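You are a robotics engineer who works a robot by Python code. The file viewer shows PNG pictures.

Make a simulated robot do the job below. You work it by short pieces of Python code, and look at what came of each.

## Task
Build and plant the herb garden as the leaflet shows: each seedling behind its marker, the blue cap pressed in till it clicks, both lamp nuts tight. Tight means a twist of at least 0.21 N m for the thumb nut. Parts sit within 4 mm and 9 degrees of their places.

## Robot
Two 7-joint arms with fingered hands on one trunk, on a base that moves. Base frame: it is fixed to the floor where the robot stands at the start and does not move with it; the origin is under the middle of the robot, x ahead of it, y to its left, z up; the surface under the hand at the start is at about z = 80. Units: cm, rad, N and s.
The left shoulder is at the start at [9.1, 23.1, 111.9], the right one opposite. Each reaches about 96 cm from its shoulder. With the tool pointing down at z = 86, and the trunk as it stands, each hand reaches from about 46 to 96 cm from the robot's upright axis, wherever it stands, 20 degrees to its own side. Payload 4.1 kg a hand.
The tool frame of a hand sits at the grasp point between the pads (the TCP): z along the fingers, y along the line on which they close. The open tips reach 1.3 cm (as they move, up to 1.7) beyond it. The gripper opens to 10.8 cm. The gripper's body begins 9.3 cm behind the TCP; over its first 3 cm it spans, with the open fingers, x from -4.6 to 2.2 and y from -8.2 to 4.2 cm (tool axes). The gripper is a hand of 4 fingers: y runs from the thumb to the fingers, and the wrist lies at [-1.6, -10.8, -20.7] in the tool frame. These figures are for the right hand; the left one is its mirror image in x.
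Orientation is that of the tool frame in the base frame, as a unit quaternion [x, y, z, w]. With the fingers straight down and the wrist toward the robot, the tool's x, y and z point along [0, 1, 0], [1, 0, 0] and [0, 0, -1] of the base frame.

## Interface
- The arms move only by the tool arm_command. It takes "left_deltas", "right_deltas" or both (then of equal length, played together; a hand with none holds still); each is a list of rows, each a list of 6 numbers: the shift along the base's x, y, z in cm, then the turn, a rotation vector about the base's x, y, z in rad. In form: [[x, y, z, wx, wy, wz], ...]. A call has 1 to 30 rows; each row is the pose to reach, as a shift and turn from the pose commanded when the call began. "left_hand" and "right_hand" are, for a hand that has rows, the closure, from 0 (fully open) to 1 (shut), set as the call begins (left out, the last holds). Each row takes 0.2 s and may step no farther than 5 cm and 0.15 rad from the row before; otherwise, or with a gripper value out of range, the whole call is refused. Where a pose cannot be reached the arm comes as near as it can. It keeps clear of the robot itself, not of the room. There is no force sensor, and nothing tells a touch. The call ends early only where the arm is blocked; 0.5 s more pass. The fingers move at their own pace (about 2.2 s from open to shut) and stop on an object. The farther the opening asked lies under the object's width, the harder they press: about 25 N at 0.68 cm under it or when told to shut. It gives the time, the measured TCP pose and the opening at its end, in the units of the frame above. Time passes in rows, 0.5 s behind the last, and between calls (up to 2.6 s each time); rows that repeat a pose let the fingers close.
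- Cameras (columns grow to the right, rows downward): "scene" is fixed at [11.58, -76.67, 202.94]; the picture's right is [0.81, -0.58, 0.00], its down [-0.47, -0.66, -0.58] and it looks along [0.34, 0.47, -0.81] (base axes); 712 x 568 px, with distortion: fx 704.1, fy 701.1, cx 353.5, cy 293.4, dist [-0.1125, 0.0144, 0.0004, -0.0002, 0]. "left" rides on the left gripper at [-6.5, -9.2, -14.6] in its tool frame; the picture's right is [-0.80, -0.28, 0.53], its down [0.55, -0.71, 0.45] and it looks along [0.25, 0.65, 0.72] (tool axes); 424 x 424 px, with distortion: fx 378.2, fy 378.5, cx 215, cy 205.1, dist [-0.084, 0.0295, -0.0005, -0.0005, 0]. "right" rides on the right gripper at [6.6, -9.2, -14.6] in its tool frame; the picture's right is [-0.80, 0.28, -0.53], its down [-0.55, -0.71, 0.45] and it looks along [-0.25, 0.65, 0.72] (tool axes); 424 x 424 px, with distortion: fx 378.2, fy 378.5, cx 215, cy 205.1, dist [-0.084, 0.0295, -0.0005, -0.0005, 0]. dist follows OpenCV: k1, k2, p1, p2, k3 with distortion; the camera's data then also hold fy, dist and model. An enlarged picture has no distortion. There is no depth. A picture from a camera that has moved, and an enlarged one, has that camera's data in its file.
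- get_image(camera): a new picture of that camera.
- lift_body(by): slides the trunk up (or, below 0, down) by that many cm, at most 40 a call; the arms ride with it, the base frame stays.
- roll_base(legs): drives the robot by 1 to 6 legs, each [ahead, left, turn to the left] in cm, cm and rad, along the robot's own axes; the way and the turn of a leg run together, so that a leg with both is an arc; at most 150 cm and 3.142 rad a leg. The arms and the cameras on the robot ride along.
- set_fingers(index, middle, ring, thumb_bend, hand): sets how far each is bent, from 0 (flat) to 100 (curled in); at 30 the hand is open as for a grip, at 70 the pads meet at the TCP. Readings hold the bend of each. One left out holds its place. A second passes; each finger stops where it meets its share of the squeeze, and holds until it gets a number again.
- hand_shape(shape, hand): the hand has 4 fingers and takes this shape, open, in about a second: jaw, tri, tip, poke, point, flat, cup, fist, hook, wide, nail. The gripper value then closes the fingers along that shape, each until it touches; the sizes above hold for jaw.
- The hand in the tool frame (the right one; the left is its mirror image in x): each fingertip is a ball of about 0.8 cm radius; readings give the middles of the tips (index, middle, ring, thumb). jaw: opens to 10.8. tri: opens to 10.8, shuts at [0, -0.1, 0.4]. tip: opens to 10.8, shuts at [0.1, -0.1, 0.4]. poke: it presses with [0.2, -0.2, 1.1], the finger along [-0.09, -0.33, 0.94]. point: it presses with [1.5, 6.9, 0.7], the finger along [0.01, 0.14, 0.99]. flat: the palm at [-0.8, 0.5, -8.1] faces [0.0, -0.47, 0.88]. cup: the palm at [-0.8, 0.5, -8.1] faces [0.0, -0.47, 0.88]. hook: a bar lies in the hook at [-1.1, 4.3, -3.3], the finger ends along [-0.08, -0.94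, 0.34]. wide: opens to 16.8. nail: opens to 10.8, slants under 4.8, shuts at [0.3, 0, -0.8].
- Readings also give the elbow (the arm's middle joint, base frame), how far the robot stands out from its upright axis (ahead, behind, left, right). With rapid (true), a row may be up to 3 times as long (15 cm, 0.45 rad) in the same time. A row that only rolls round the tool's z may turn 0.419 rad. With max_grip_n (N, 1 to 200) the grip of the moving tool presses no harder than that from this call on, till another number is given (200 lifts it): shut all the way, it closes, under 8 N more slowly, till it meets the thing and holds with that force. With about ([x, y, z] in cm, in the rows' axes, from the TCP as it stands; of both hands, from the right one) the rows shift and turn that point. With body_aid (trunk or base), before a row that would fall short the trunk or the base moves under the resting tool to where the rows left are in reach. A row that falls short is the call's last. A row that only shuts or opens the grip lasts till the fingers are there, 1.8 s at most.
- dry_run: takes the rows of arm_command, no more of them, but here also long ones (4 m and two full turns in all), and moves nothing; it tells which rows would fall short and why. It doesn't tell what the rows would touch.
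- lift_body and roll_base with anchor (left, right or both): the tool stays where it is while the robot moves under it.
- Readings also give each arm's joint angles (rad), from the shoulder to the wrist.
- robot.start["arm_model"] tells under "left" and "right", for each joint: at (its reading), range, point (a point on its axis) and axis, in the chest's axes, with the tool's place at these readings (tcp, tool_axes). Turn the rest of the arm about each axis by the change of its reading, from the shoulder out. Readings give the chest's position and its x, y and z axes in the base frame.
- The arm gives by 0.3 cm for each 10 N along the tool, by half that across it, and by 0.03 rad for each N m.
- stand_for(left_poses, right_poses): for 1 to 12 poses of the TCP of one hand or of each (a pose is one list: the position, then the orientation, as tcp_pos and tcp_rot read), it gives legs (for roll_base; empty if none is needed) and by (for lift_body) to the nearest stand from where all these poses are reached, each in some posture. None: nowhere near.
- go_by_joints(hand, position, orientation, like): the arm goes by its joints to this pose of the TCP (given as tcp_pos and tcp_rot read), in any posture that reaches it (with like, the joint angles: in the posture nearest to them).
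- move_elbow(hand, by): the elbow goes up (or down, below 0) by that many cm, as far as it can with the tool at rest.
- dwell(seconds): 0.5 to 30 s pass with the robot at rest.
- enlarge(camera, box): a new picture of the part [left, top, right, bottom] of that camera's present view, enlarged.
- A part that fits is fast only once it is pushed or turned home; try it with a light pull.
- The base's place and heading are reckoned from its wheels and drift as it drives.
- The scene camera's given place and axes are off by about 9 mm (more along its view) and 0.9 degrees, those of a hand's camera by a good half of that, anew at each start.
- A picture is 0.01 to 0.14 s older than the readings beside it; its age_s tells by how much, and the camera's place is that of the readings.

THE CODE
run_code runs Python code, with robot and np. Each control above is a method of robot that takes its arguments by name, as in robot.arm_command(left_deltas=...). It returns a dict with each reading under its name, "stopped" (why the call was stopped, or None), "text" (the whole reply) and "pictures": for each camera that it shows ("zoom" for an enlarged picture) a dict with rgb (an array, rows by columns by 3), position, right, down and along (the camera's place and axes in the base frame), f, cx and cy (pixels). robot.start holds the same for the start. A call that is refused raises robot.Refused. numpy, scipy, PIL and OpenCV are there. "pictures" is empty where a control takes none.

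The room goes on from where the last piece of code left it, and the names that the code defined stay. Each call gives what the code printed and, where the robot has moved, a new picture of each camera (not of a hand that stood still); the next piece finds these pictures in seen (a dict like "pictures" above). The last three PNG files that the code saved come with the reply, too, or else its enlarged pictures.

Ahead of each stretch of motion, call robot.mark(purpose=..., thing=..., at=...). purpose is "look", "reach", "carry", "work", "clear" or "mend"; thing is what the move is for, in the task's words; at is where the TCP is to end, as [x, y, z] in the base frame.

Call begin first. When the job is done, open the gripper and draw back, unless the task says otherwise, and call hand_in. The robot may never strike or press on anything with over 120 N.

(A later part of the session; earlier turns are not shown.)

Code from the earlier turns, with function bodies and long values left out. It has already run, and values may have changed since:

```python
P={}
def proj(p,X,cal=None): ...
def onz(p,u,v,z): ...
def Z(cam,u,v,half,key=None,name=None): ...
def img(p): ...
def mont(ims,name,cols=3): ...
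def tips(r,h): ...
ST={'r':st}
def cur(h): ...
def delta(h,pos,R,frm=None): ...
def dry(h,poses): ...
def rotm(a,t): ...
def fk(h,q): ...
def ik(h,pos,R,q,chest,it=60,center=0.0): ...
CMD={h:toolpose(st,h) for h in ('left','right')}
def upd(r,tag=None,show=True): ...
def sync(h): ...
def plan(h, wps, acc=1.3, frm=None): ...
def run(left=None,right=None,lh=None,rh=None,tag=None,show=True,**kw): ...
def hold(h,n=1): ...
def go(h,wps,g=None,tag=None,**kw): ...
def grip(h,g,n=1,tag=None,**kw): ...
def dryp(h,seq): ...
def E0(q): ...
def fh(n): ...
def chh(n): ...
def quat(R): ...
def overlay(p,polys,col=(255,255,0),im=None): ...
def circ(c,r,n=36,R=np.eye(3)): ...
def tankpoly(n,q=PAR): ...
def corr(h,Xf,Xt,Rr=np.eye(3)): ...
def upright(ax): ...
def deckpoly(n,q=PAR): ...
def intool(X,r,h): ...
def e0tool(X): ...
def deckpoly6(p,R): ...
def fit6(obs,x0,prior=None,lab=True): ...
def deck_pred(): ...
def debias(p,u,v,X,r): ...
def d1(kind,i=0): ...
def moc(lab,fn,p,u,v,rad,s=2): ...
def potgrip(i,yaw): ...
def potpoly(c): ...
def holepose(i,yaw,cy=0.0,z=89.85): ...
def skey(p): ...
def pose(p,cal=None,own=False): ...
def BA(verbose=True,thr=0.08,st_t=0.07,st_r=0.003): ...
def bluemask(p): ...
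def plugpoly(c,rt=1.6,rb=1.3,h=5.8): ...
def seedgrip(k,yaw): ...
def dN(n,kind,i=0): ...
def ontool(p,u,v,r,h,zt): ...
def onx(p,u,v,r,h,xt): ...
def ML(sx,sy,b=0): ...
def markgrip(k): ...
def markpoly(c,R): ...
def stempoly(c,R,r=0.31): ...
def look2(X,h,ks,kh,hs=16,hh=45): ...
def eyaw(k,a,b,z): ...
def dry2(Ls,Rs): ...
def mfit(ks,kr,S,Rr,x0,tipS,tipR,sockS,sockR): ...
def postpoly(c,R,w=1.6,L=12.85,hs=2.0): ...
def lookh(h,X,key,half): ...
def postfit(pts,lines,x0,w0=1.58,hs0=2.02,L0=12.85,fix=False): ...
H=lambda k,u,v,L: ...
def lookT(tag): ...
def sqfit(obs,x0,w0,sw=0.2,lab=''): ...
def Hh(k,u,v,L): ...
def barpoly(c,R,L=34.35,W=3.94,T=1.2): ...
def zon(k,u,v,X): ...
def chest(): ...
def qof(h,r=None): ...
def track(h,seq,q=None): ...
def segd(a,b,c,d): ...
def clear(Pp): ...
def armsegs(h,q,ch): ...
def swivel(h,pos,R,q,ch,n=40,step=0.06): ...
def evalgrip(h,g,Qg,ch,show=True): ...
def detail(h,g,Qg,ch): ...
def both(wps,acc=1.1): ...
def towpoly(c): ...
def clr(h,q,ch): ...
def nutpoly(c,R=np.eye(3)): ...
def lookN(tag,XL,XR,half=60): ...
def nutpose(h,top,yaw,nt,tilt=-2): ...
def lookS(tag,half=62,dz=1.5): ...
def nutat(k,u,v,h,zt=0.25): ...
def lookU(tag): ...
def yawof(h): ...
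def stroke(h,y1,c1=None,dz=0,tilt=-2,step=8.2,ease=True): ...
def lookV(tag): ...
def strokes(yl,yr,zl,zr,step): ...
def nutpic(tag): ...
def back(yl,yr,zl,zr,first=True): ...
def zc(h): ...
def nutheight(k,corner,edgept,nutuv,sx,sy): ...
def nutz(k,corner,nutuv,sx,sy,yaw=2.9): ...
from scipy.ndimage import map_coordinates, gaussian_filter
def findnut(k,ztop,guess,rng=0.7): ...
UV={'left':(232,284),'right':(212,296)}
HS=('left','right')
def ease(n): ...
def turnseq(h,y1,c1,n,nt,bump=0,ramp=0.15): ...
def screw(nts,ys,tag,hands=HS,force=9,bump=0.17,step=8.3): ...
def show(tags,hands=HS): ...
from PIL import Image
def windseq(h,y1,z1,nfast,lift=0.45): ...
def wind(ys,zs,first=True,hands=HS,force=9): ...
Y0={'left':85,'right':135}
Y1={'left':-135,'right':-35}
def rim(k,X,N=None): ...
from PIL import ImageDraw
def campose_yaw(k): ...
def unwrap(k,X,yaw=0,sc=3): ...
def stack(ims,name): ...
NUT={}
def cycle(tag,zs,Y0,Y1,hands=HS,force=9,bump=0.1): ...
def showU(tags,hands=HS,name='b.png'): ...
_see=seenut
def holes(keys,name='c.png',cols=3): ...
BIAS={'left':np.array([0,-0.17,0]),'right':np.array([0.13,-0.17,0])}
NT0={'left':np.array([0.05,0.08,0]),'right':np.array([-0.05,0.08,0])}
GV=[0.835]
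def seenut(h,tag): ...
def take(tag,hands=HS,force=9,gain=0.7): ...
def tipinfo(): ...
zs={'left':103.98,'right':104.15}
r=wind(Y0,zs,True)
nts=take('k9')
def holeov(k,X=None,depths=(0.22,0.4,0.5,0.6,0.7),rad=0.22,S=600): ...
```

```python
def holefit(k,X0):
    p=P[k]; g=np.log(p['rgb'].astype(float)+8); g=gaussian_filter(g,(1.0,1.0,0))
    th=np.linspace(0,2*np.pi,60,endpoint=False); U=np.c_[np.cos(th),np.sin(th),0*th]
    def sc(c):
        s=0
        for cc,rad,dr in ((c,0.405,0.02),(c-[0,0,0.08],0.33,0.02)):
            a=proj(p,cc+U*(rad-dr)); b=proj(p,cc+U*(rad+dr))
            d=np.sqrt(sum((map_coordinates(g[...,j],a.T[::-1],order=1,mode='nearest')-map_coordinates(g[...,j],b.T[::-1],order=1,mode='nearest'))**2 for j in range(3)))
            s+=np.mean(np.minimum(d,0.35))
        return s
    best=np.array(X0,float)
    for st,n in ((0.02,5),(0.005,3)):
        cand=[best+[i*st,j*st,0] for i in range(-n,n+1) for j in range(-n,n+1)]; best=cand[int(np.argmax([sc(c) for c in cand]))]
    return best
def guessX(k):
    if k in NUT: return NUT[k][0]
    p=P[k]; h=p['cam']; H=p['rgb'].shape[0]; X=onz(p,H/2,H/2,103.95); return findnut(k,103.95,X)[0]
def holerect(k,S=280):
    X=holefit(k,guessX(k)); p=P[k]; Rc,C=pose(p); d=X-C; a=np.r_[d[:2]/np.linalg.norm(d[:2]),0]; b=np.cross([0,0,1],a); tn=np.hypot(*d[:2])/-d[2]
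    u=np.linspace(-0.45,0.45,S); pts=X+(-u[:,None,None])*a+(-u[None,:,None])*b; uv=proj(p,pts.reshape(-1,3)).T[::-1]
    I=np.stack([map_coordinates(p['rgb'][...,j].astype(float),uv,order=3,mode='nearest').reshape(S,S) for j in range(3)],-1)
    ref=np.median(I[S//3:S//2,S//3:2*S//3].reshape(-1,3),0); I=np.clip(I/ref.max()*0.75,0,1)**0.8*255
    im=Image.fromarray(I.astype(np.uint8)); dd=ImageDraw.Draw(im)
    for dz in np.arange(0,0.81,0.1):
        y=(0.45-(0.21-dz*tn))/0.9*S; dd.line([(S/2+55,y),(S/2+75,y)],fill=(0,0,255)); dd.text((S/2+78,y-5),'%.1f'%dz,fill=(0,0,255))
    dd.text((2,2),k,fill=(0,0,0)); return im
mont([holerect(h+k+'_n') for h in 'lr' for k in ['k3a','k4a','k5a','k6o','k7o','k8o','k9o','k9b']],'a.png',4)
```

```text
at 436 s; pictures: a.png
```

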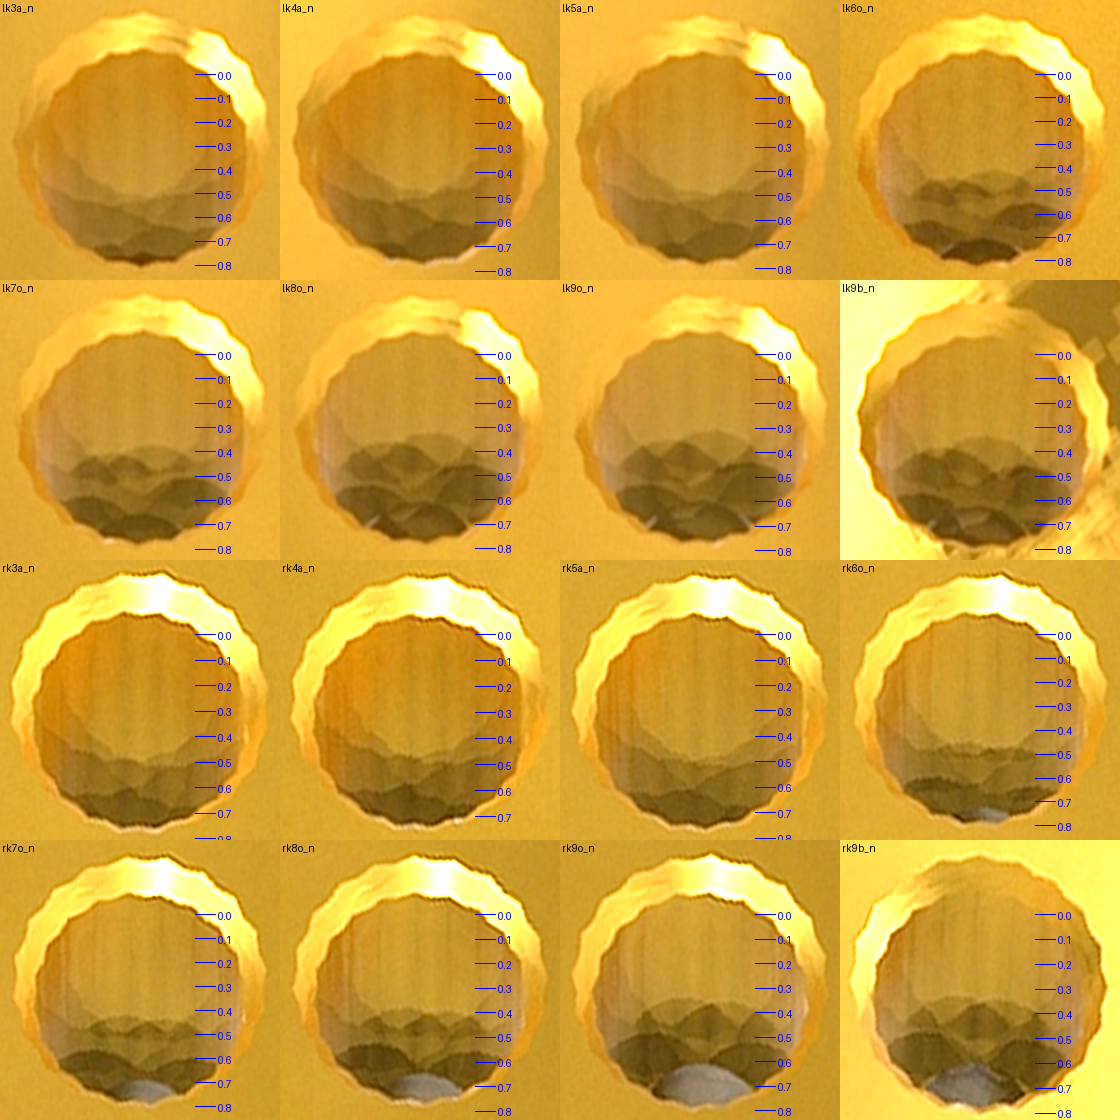

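```python
a=Z('scene',436,208,26,'sleaf1'); b=Z('scene',482,250,32,'sleaf2'); c=Z('scene',514,222,26,'sleaf3'); d=Z('scene',476,200,26,'sleaf4')
mont([img(x) for x in (a,b,c,d)],'a.png',2)
mont([img(P[k]) for k in ['s85_nl','s85_nr','s87l','s87r']],'b.png',2)
mont([img(P[k]).resize((500,500),Image.LANCZOS) for k in ['l87_a','r87_a','l89_a','r89_a']],'c.png',2)
```

```text
at 436 s; pictures: a.png, b.png, c.png
```

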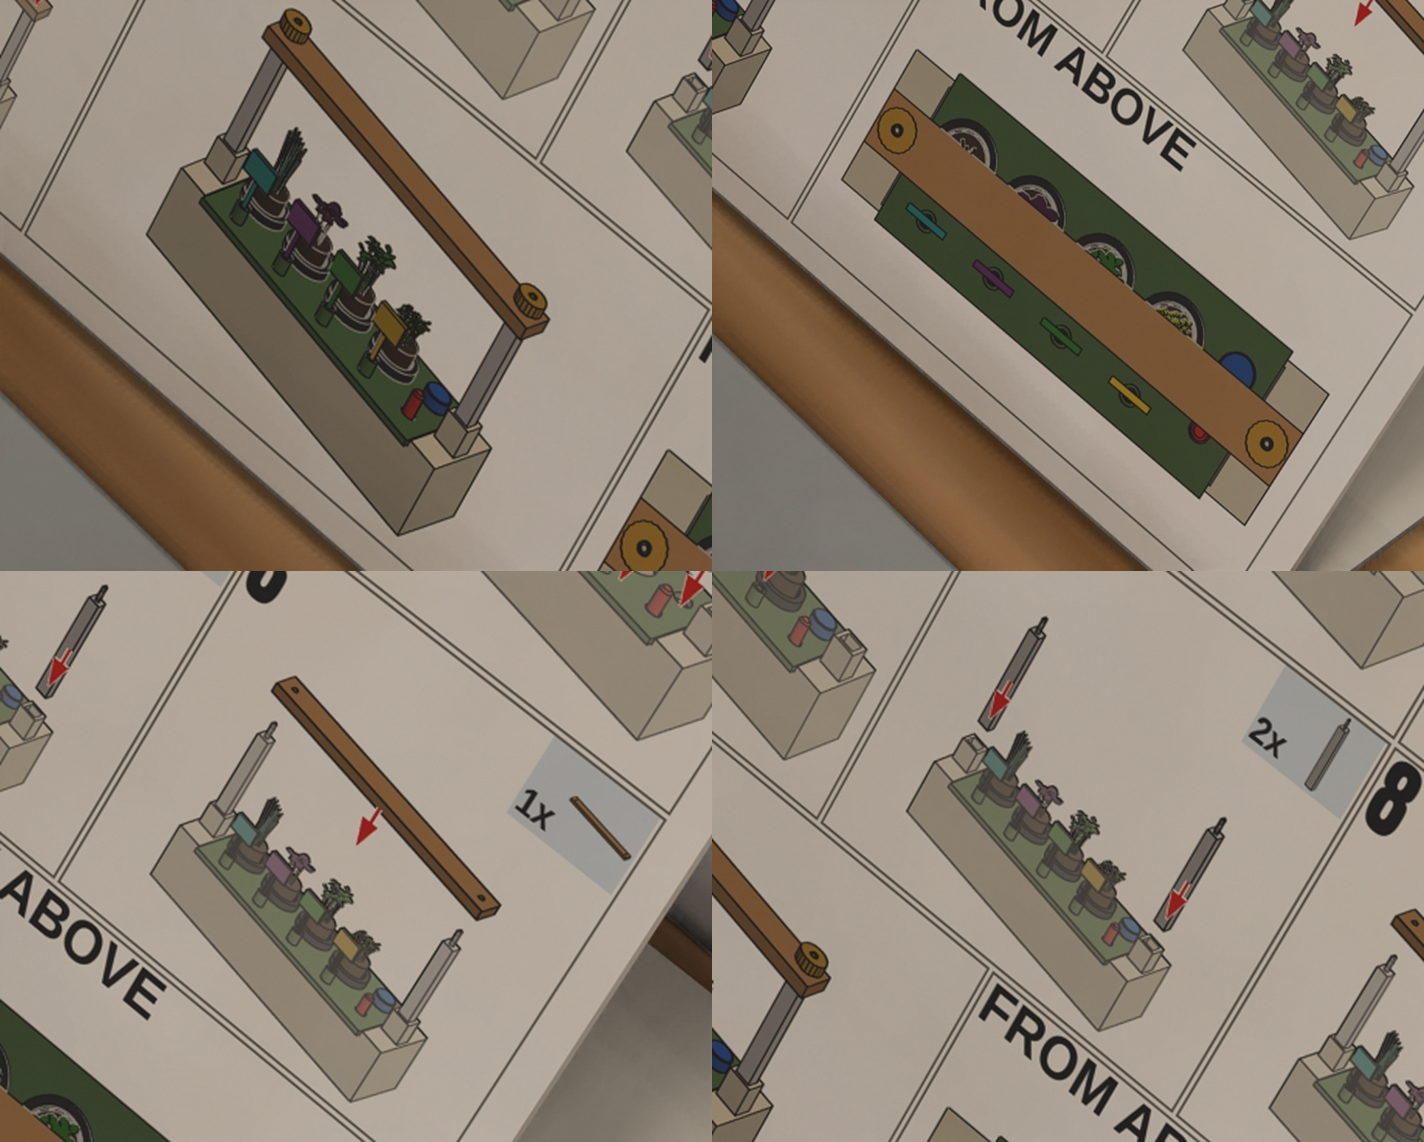

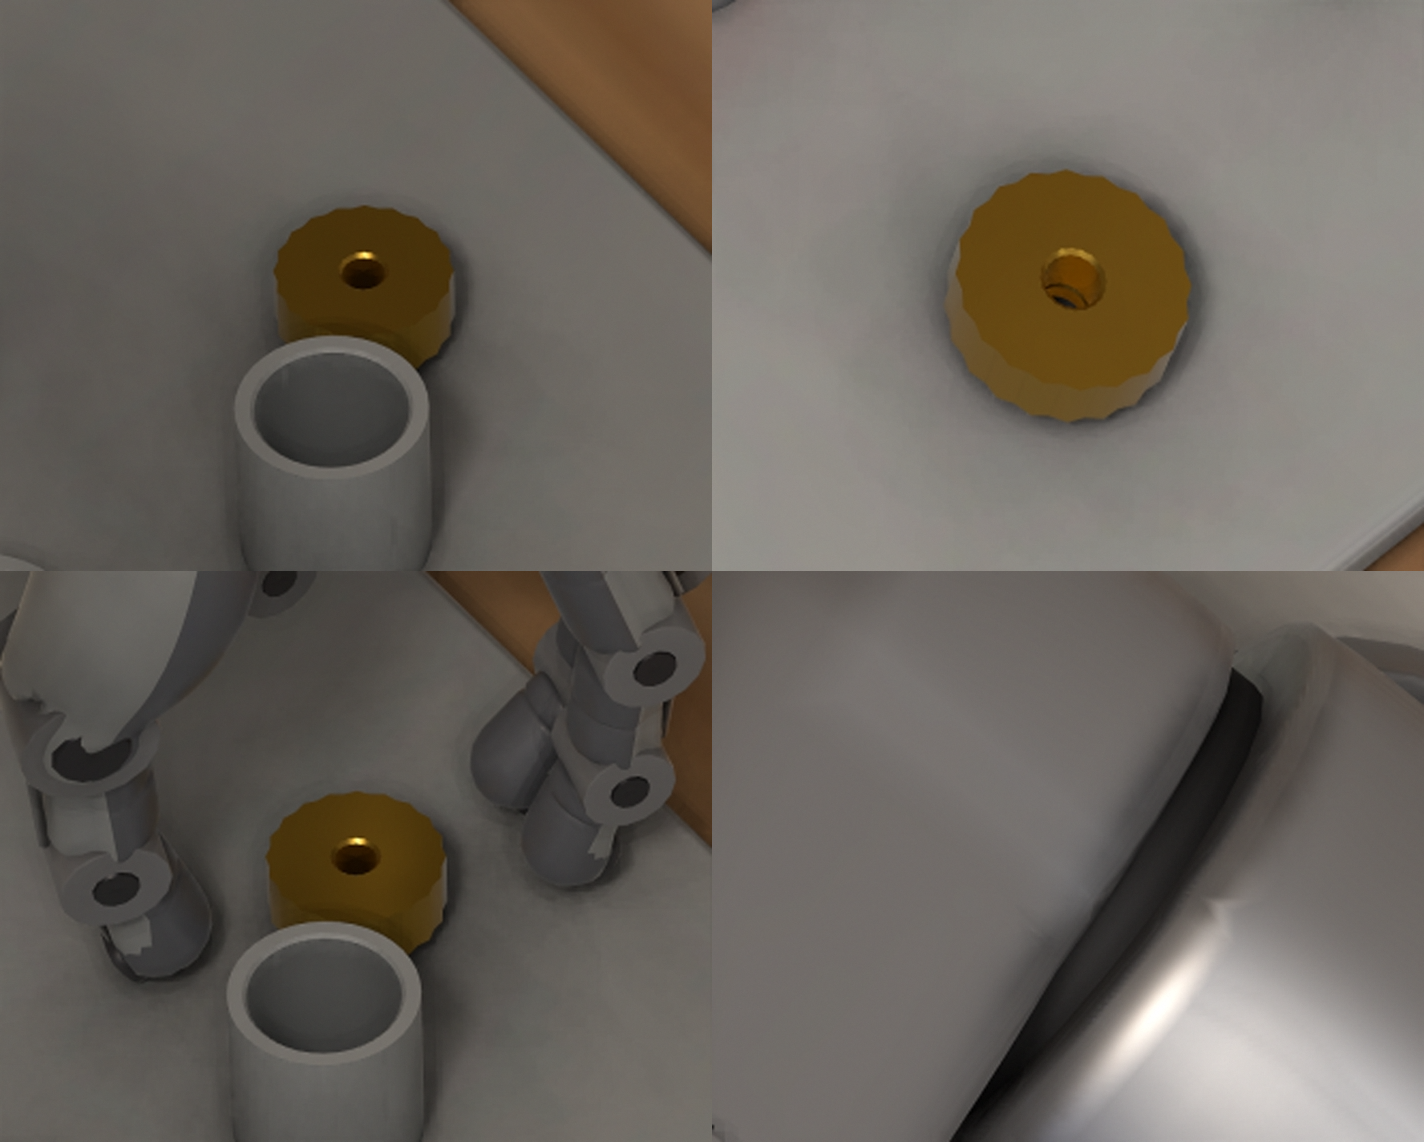

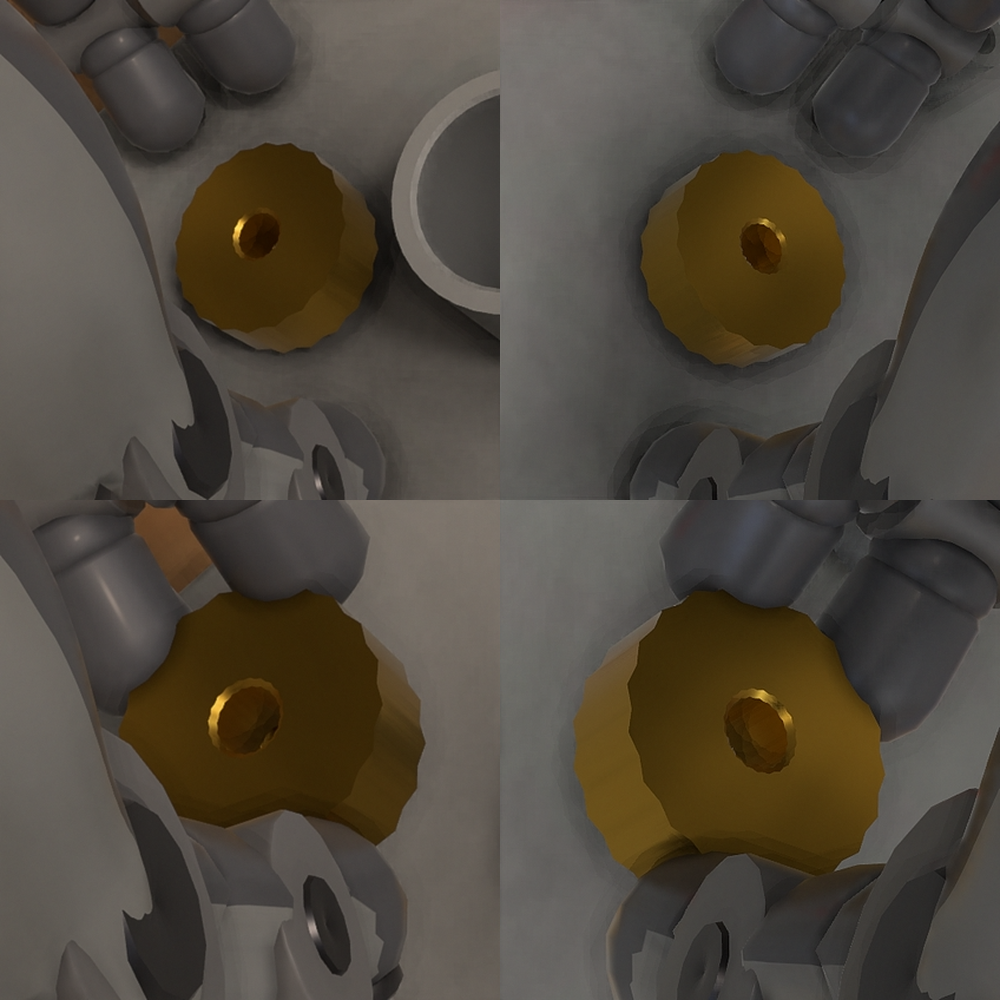

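```python
def phase(k,dbg=False):
    X=holefit(k,guessX(k)); p=P[k]; g=np.log(p['rgb'].astype(float)+8); g=gaussian_filter(g,(0.8,0.8,0))
    th=np.arange(0,360,0.5); rs=np.arange(1.25,1.56,0.004); U=np.c_[np.cos(np.radians(th)),np.sin(np.radians(th)),0*th]
    pts=X+rs[:,None,None]*U[None]; uv=proj(p,pts.reshape(-1,3)).T[::-1]
    I=np.stack([map_coordinates(g[...,j],uv,order=1,mode='nearest').reshape(len(rs),-1) for j in range(3)],-1)
    G=np.minimum(np.linalg.norm(I[4:]-I[:-4],axis=-1),0.6)**0.7; rr=rs[2:-2]
    phs=np.arange(0,18,0.5); S=np.zeros((10,len(phs))); R0s=np.zeros((10,len(phs)))
    for si in range(10):
        idx=np.arange(si*72,si*72+72)
        for j,ph in enumerate(phs):
            t=np.abs(((th[idx]-ph)%18)-9)/9*2-1   # +1 at the peak
            best=(-1,0)
            for sl in (-0.02,0,0.02):
                r=np.arange(1.33,1.48,0.004)[:,None]+0.026*t[None]+sl*np.linspace(-1,1,72)[None]
                v=G[np.clip(np.round((r-rr[0])/0.004).astype(int),0,len(rr)-1),idx[None]].mean(1)
                if v.max()>best[0]: best=(v.max(),1.33+0.004*v.argmax())
            S[si,j],R0s[si,j]=best
    c=(S*np.exp(1j*np.radians(phs*20))[None]).mean(1)/(S.mean(1)+0.05); w=np.abs(c); good=w>0.5*w.max()
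    ph=np.degrees(np.angle((c[good]/w[good]**0.5).sum()))/20%18
    if dbg: print(k,np.round(np.degrees(np.angle(c))/20%18,1)[good],np.round(w[good],2))
    return round(float(ph),1),round(float(np.median(R0s[good,S[good].argmax(1)])),3)
for h in 'lr':
    for t in ['k3','k4','k5','k6','k7','k8','k9']:
        print(h,t,[(s,phase(h+t+s+'_n')) for s in 'oab' if h+t+s+'_n' in P])
```

```text
l k3 [('a', (10.1, 1.44)), ('b', (9.1, 1.414))]
l k4 [('a', (10.1, 1.422)), ('b', (9.1, 1.416))]
l k5 [('a', (9.7, 1.42)), ('b', (9.1, 1.446))]
l k6 [('o', (8.8, 1.418)), ('a', (8.6, 1.402)), ('b', (8.8, 1.442))]
l k7 [('o', (9.1, 1.41)), ('a', (9.5, 1.416)), ('b', (12.7, 1.432))]
l k8 [('o', (14.5, 1.396)), ('a', (13.2, 1.414)), ('b', (16.5, 1.41))]
l k9 [('o', (17.1, 1.406)), ('a', (16.6, 1.41)), ('b', (14.9, 1.416))]
r k3 [('a', (11.8, 1.434)), ('b', (9.9, 1.418))]
r k4 [('a', (10.6, 1.42)), ('b', (5.8, 1.394))]
r k5 [('a', (7.0, 1.41)), ('b', (8.8, 1.33))]
r k6 [('o', (17.1, 1.41)), ('a', (17.9, 1.402)), ('b', (13.4, 1.39))]
r k7 [('o', (13.4, 1.404)), ('a', (14.2, 1.406)), ('b', (8.4, 1.402))]
r k8 [('o', (9.3, 1.402)), ('a', (9.2, 1.414)), ('b', (0.7, 1.402))]
r k9 [('o', (1.9, 1.422)), ('a', (1.9, 1.42)), ('b', (16.9, 1.43))]
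at 436 s; pictures: none, as the robot has not moved
```

```python
def holeblue(k,S=340):
    X=holefit(k,guessX(k)); p=P[k]; Rc,C=pose(p); d=X-C; a=np.r_[d[:2]/np.linalg.norm(d[:2]),0]; b=np.cross([0,0,1],a); tn=np.hypot(*d[:2])/-d[2]
    u=np.linspace(-0.45,0.45,S); pts=X+(-u[:,None,None])*a+(-u[None,:,None])*b; uv=proj(p,pts.reshape(-1,3)).T[::-1]
    I=np.stack([map_coordinates(gaussian_filter(p['rgb'][...,j].astype(float),0.6),uv,order=3,mode='nearest').reshape(S,S) for j in range(3)],-1)
    B=(I[...,2]+2)/(I[...,0]+2); lo,hi=np.percentile(B[S//2:,S//4:3*S//4],[2,99.7]); B=np.clip((B-lo)/(hi-lo),0,1)*255
    im=Image.fromarray(B.astype(np.uint8)).convert('RGB'); dd=ImageDraw.Draw(im)
    for dz in np.arange(0,0.81,0.1):
        y=(0.45-(0.21-dz*tn))/0.9*S; dd.line([(S/2+75,y),(S/2+95,y)],fill=(0,255,0)); dd.text((S/2+98,y-5),'%.1f'%dz,fill=(0,255,0))
    dd.text((2,2),k,fill=(255,0,0)); return im
mont([holeblue(k+'_n') for k in ['lk5a','lk6o','lk7o','lk8o','lk9o','lk9a','lk5b','lk6b','lk7b','lk8b','lk9b','rk6b','rk7b','rk8b','rk9b','rk9o']],'a.png',4)
```

```text
at 436 s; pictures: a.png
```

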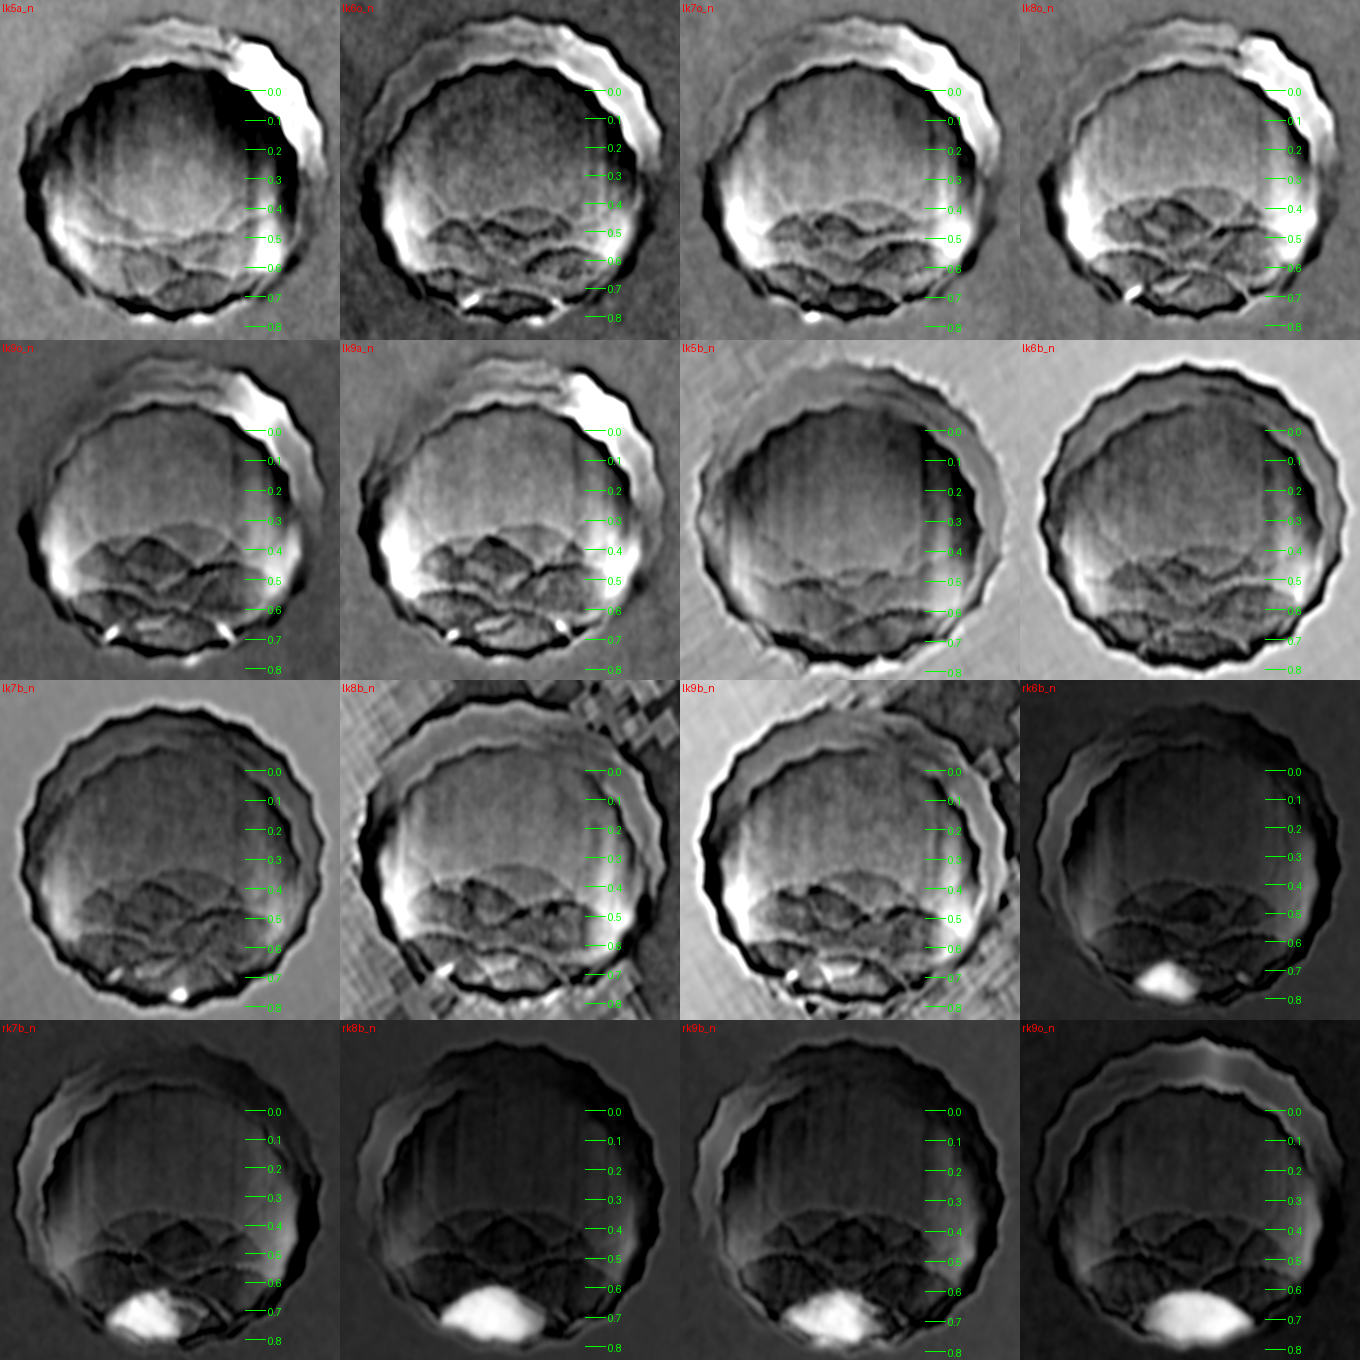

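```python
ims=[]
for nm,(u,v) in {'lfL':(430,185),'lfR':(452,210),'lf9':(398,178)}.items():
    p=Z('scene',u,v,10 if nm!='lf9' else 22,nm); print(p['rgb'].shape,p['f']); ims.append(img(p))
ims.append(img(Z('scene',492,260,10,'lfT')))
mont(ims,'a.png',2)
```

```text
(571, 712, 3) 10285.2
(571, 712, 3) 10285.2
(571, 712, 3) 8891.4
at 436 s; pictures: a.png
```

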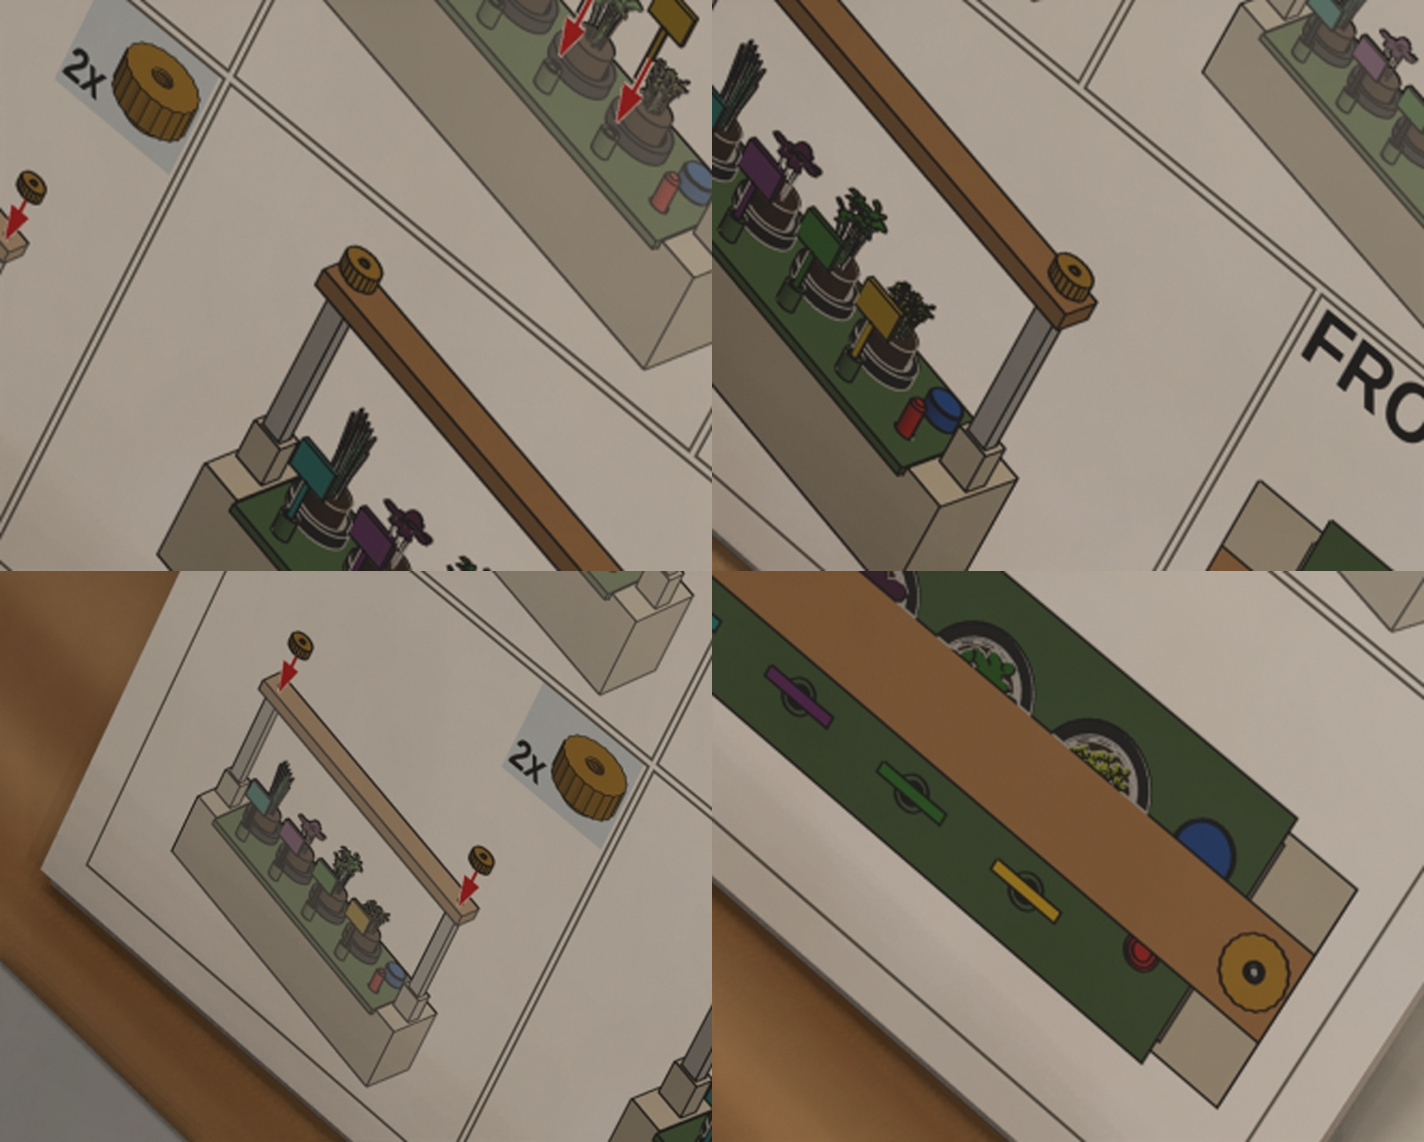

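```python
def crop(k,x0,y0,w,f):
    a=P[k]['rgb'][y0:y0+w,x0:x0+w].astype(float); a=np.clip(a/170,0,1)**0.8*255
    return Image.fromarray(a.astype(np.uint8)).resize((w*f,w*f),Image.BICUBIC)
mont([crop('lfL',300,230,110,6),crop('lfR',295,240,110,6),crop('lfL',100,35,110,6),crop('lfT',490,345,110,6)],'a.png',2)
```

```text
at 436 s; pictures: a.png
```

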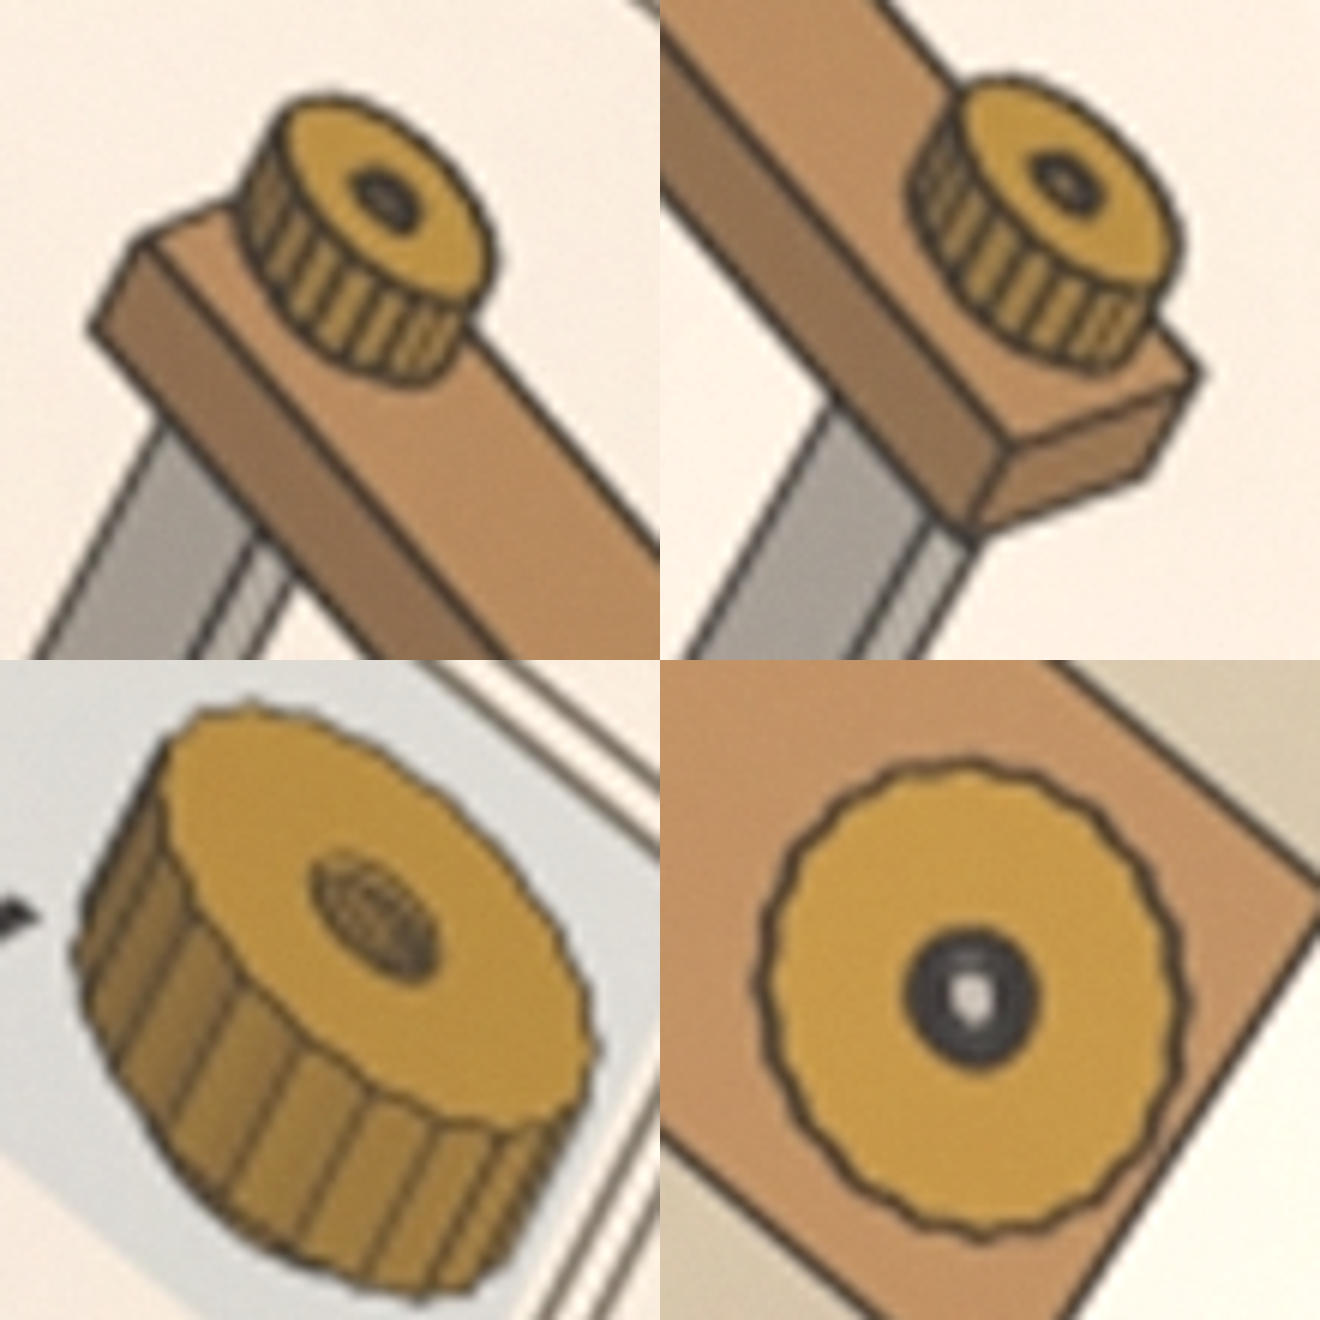

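```python
top={'left':104.1,'right':104.1}; BIAS={h:np.zeros(3) for h in HS}; GV[0]=0.87
CEN={'left':np.array([50.88,3.35]),'right':np.array([52.33,-27.65])}
robot.mark(purpose='reach',thing='thumb nuts',at=[50.9,3.35,104.15])
r=wind({'left':50,'right':55},{'left':104.1,'right':104.25},True); print(r['stopped'],'short' in r['text'])
nts=take('t1',HS,20); print(nts)
for h in 'lr': print(h,[(s,phase(h+'t1'+s+'_n')) for s in 'oa' if h+'t1'+s+'_n' in P])
mont([img(P[h[0]+'t1'+s+'_n']).resize((350,350),Image.LANCZOS) for h in HS for s in 'oa' if h[0]+'t1'+s+'_n' in P],'a.png',4)
mont([holeblue(k+'_n') for k in ['lk9o','lt1o','rk9o','rt1o']],'b.png',4)
```

```text
None False
   left open: nt [0.09 0.15 0.  ] X [ 50.89   3.3  104.02] score 0.83 z 104.10 shift [0.02 0.08 0.  ]
   right open: nt [-0.44  0.39  0.07] X [ 52.6  -27.81 104.04] score 0.83 z 104.17 shift [0.5  0.03 0.  ]
   left shut: nt [0.11 0.27 0.03] X [ 51.11   3.37 104.09] z 104.12 open 2.49 tipy [ 1.78  1.83 -1.65] tipz [103.71 103.74 103.78]
   right shut: nt [-0.28  0.43  0.03] X [ 52.74 -27.62 103.98] z 104.13 open 2.58 tipy [ 1.87  1.83 -1.87] tipz [103.87 104.   103.9 ]
{'left': array([0.082, 0.174, 0.   ]), 'right': array([-0.164,  0.256,  0.   ])}
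l [('o', (15.9, 1.382)), ('a', (15.4, 1.384))]
r [('o', (17.1, 1.39)), ('a', (17.0, 1.402))]
at 442 s; pictures: scene, right, left, a.png, b.png
```

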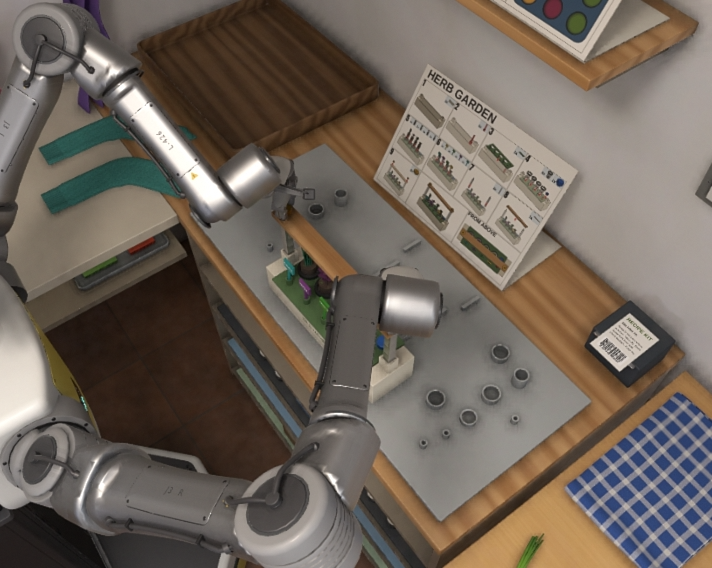

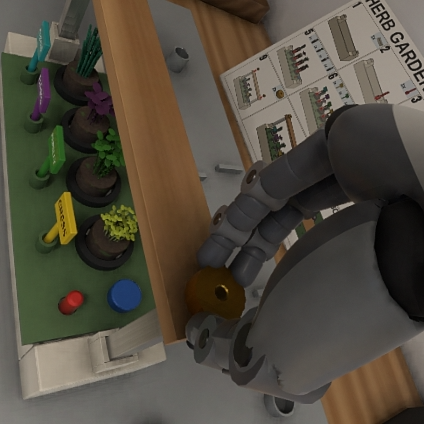

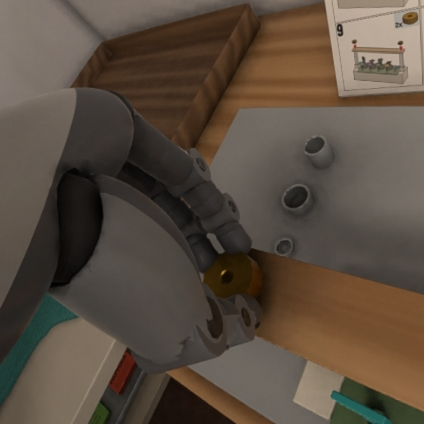

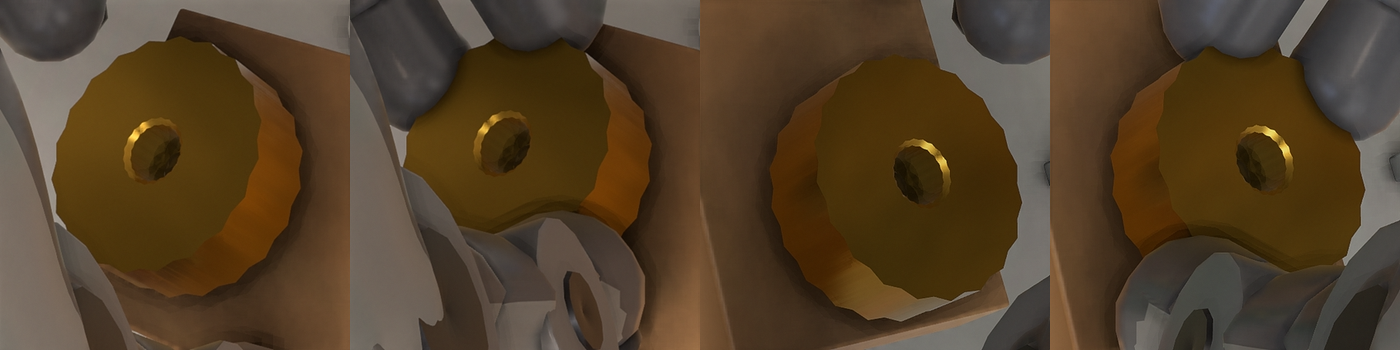

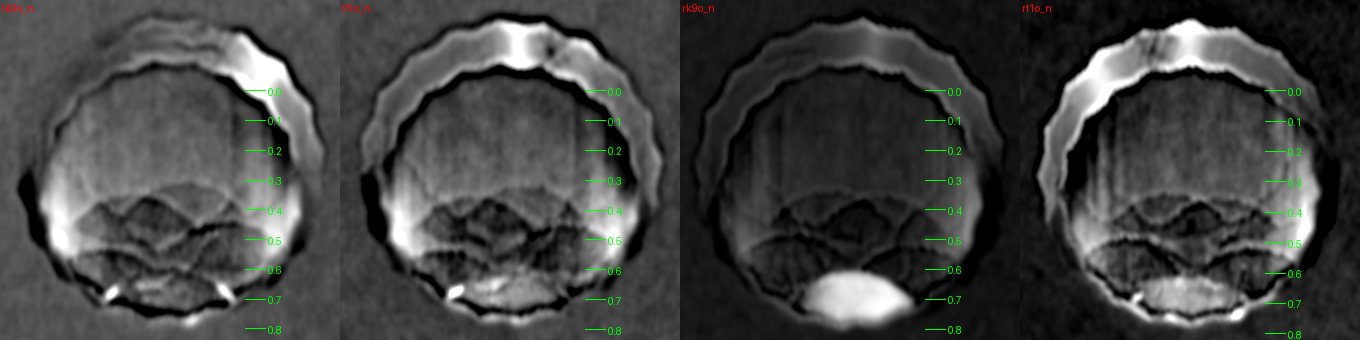

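```python
def twist(tag,deg,dz=0,hands=HS,force=20,step=5.5):
    n=int(np.ceil(deg/step))+1; seq={}
    for h in hands:
        R,p=CMD[h]; c0=p+R@nts[h]; seq[h]=turnseq(h,yawof(h)-deg,c0+[0,0,dz],n,nts[h],0)
    r=run(**seq,max_grip_n=force)
    for h in hands:
        nt,X,s,zt=seenut(h,tag); print('  ',h,'nt',nt.round(2),'X',X.round(2),'z %.2f'%zt,'phase',phase(h[0]+tag+'_n'))
    tipinfo()
robot.mark(purpose='work',thing='thumb nuts',at=[50.95,3.2,104.0])
twist('t1b',27,-0.12)
mont([img(P[h[0]+'t1'+s+'_n']).resize((350,350),Image.LANCZOS) for h in HS for s in 'ab'],'a.png',4); showU(['t1'])
```

```text
t 443.3 stopped None
  left [ 50.98   3.25 104.03] yaw 23.5 err [ 0.192 -0.049  0.053] [0.006 0.004 0.009] open 2.31 [63.0, 62.0, 100.0, 62.0]
  right [ 52.43 -27.65 104.2 ] yaw 28.4 err [-0.143 -0.103  0.071] [ 0.005 -0.003  0.007] open 2.13 [65.0, 62.0, 100.0, 62.0]
   left nt [ 0.27  0.27 -0.05] X [ 51.05   3.18 104.08] z 104.04 phase (14.7, 1.386)
   right nt [-0.26  0.28 -0.01] X [ 52.73 -27.75 104.05] z 104.08 phase (13.5, 1.372)
    left tipy [ 1.59  1.97 -1.65] tipz [103.68 103.62 103.79]
    right tipy [ 1.54  1.95 -1.68] tipz [103.91 103.86 103.93]
at 443 s; pictures: scene, right, left, a.png, b.png
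```

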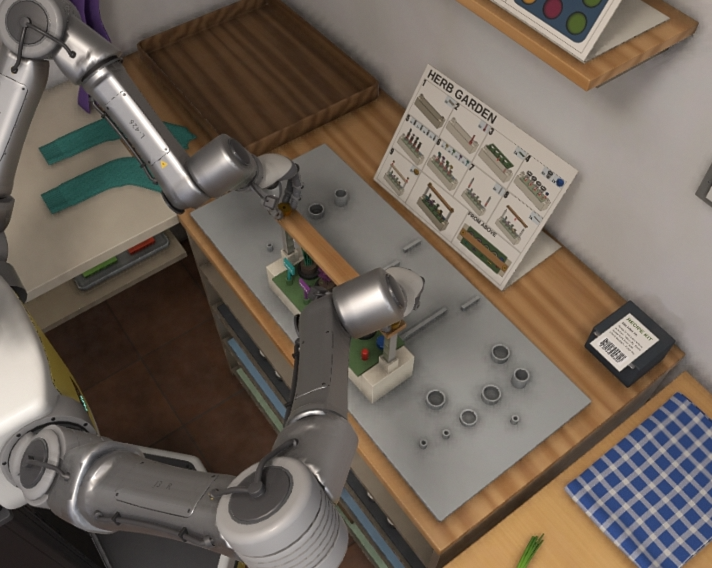

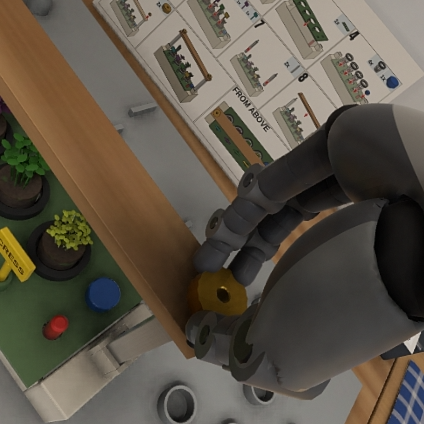

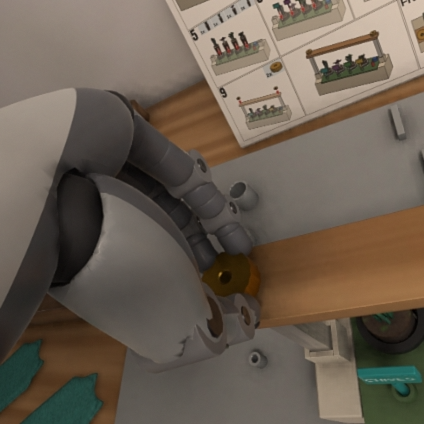

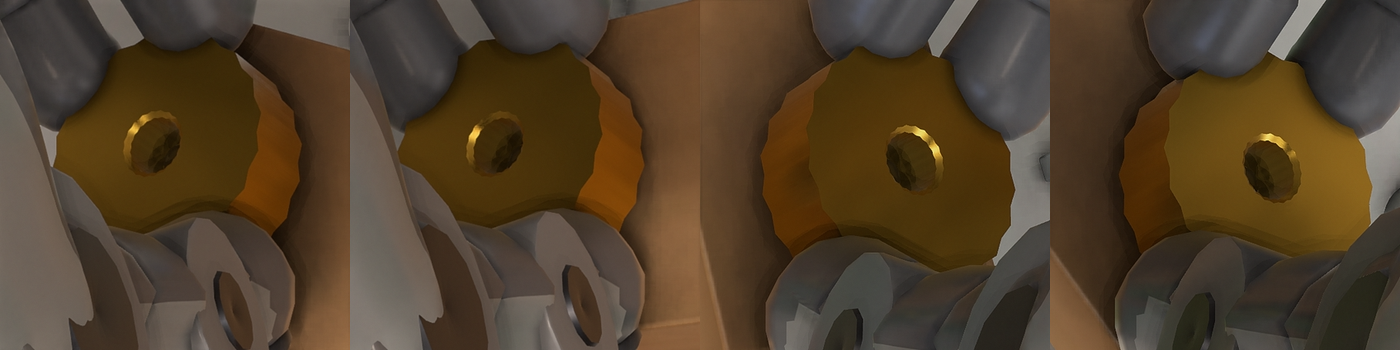

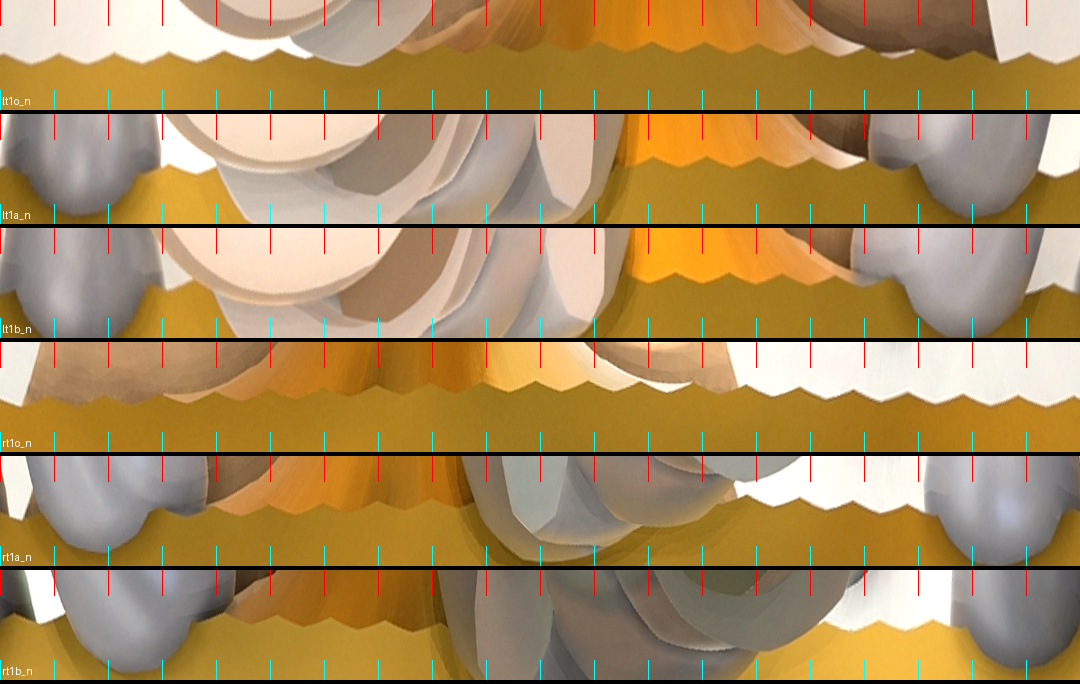

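```python
robot.mark(purpose='work',thing='thumb nuts',at=[50.95,3.2,104.0])
nts={'left':np.array([0.2,0.22,0]),'right':np.array([-0.25,0.25,0])}
twist('t1c',25,-0.03)
mont([img(P[h[0]+'t1'+s+'_n']).resize((350,350),Image.LANCZOS) for h in HS for s in 'bc'],'a.png',4)
stack([unwrap(k,NUT[k][0],0) for k in ['lt1a_n','lt1b_n','lt1c_n','rt1a_n','rt1b_n','rt1c_n']],'b.png')
```

```text
t 445.0 stopped None
  left [ 50.8    3.6  103.91] yaw -1.5 err [ 0.115  0.223 -0.037] [0.003 0.001 0.01 ] open 2.31 [62.0, 64.0, 100.0, 62.0]
  right [ 52.51 -27.14 104.1 ] yaw 3.2 err [-0.138  0.274  0.001] [ 0.003 -0.008  0.004] open 2.01 [69.0, 62.0, 100.0, 62.0]
   left nt [-0.19  0.25 -0.09] X [ 51.11   3.27 104.13] z 104.00 phase (10.8, 1.374)
   right nt [-0.63  0.3  -0.05] X [ 52.65 -27.83 104.09] z 104.04 phase (6.7, 1.382)
    left tipy [ 1.92  1.72 -1.66] tipz [103.55 103.64 103.64]
    right tipy [ 1.25  2.01 -1.63] tipz [103.81 103.66 103.81]
at 445 s; pictures: scene, right, left, a.png, b.png
```

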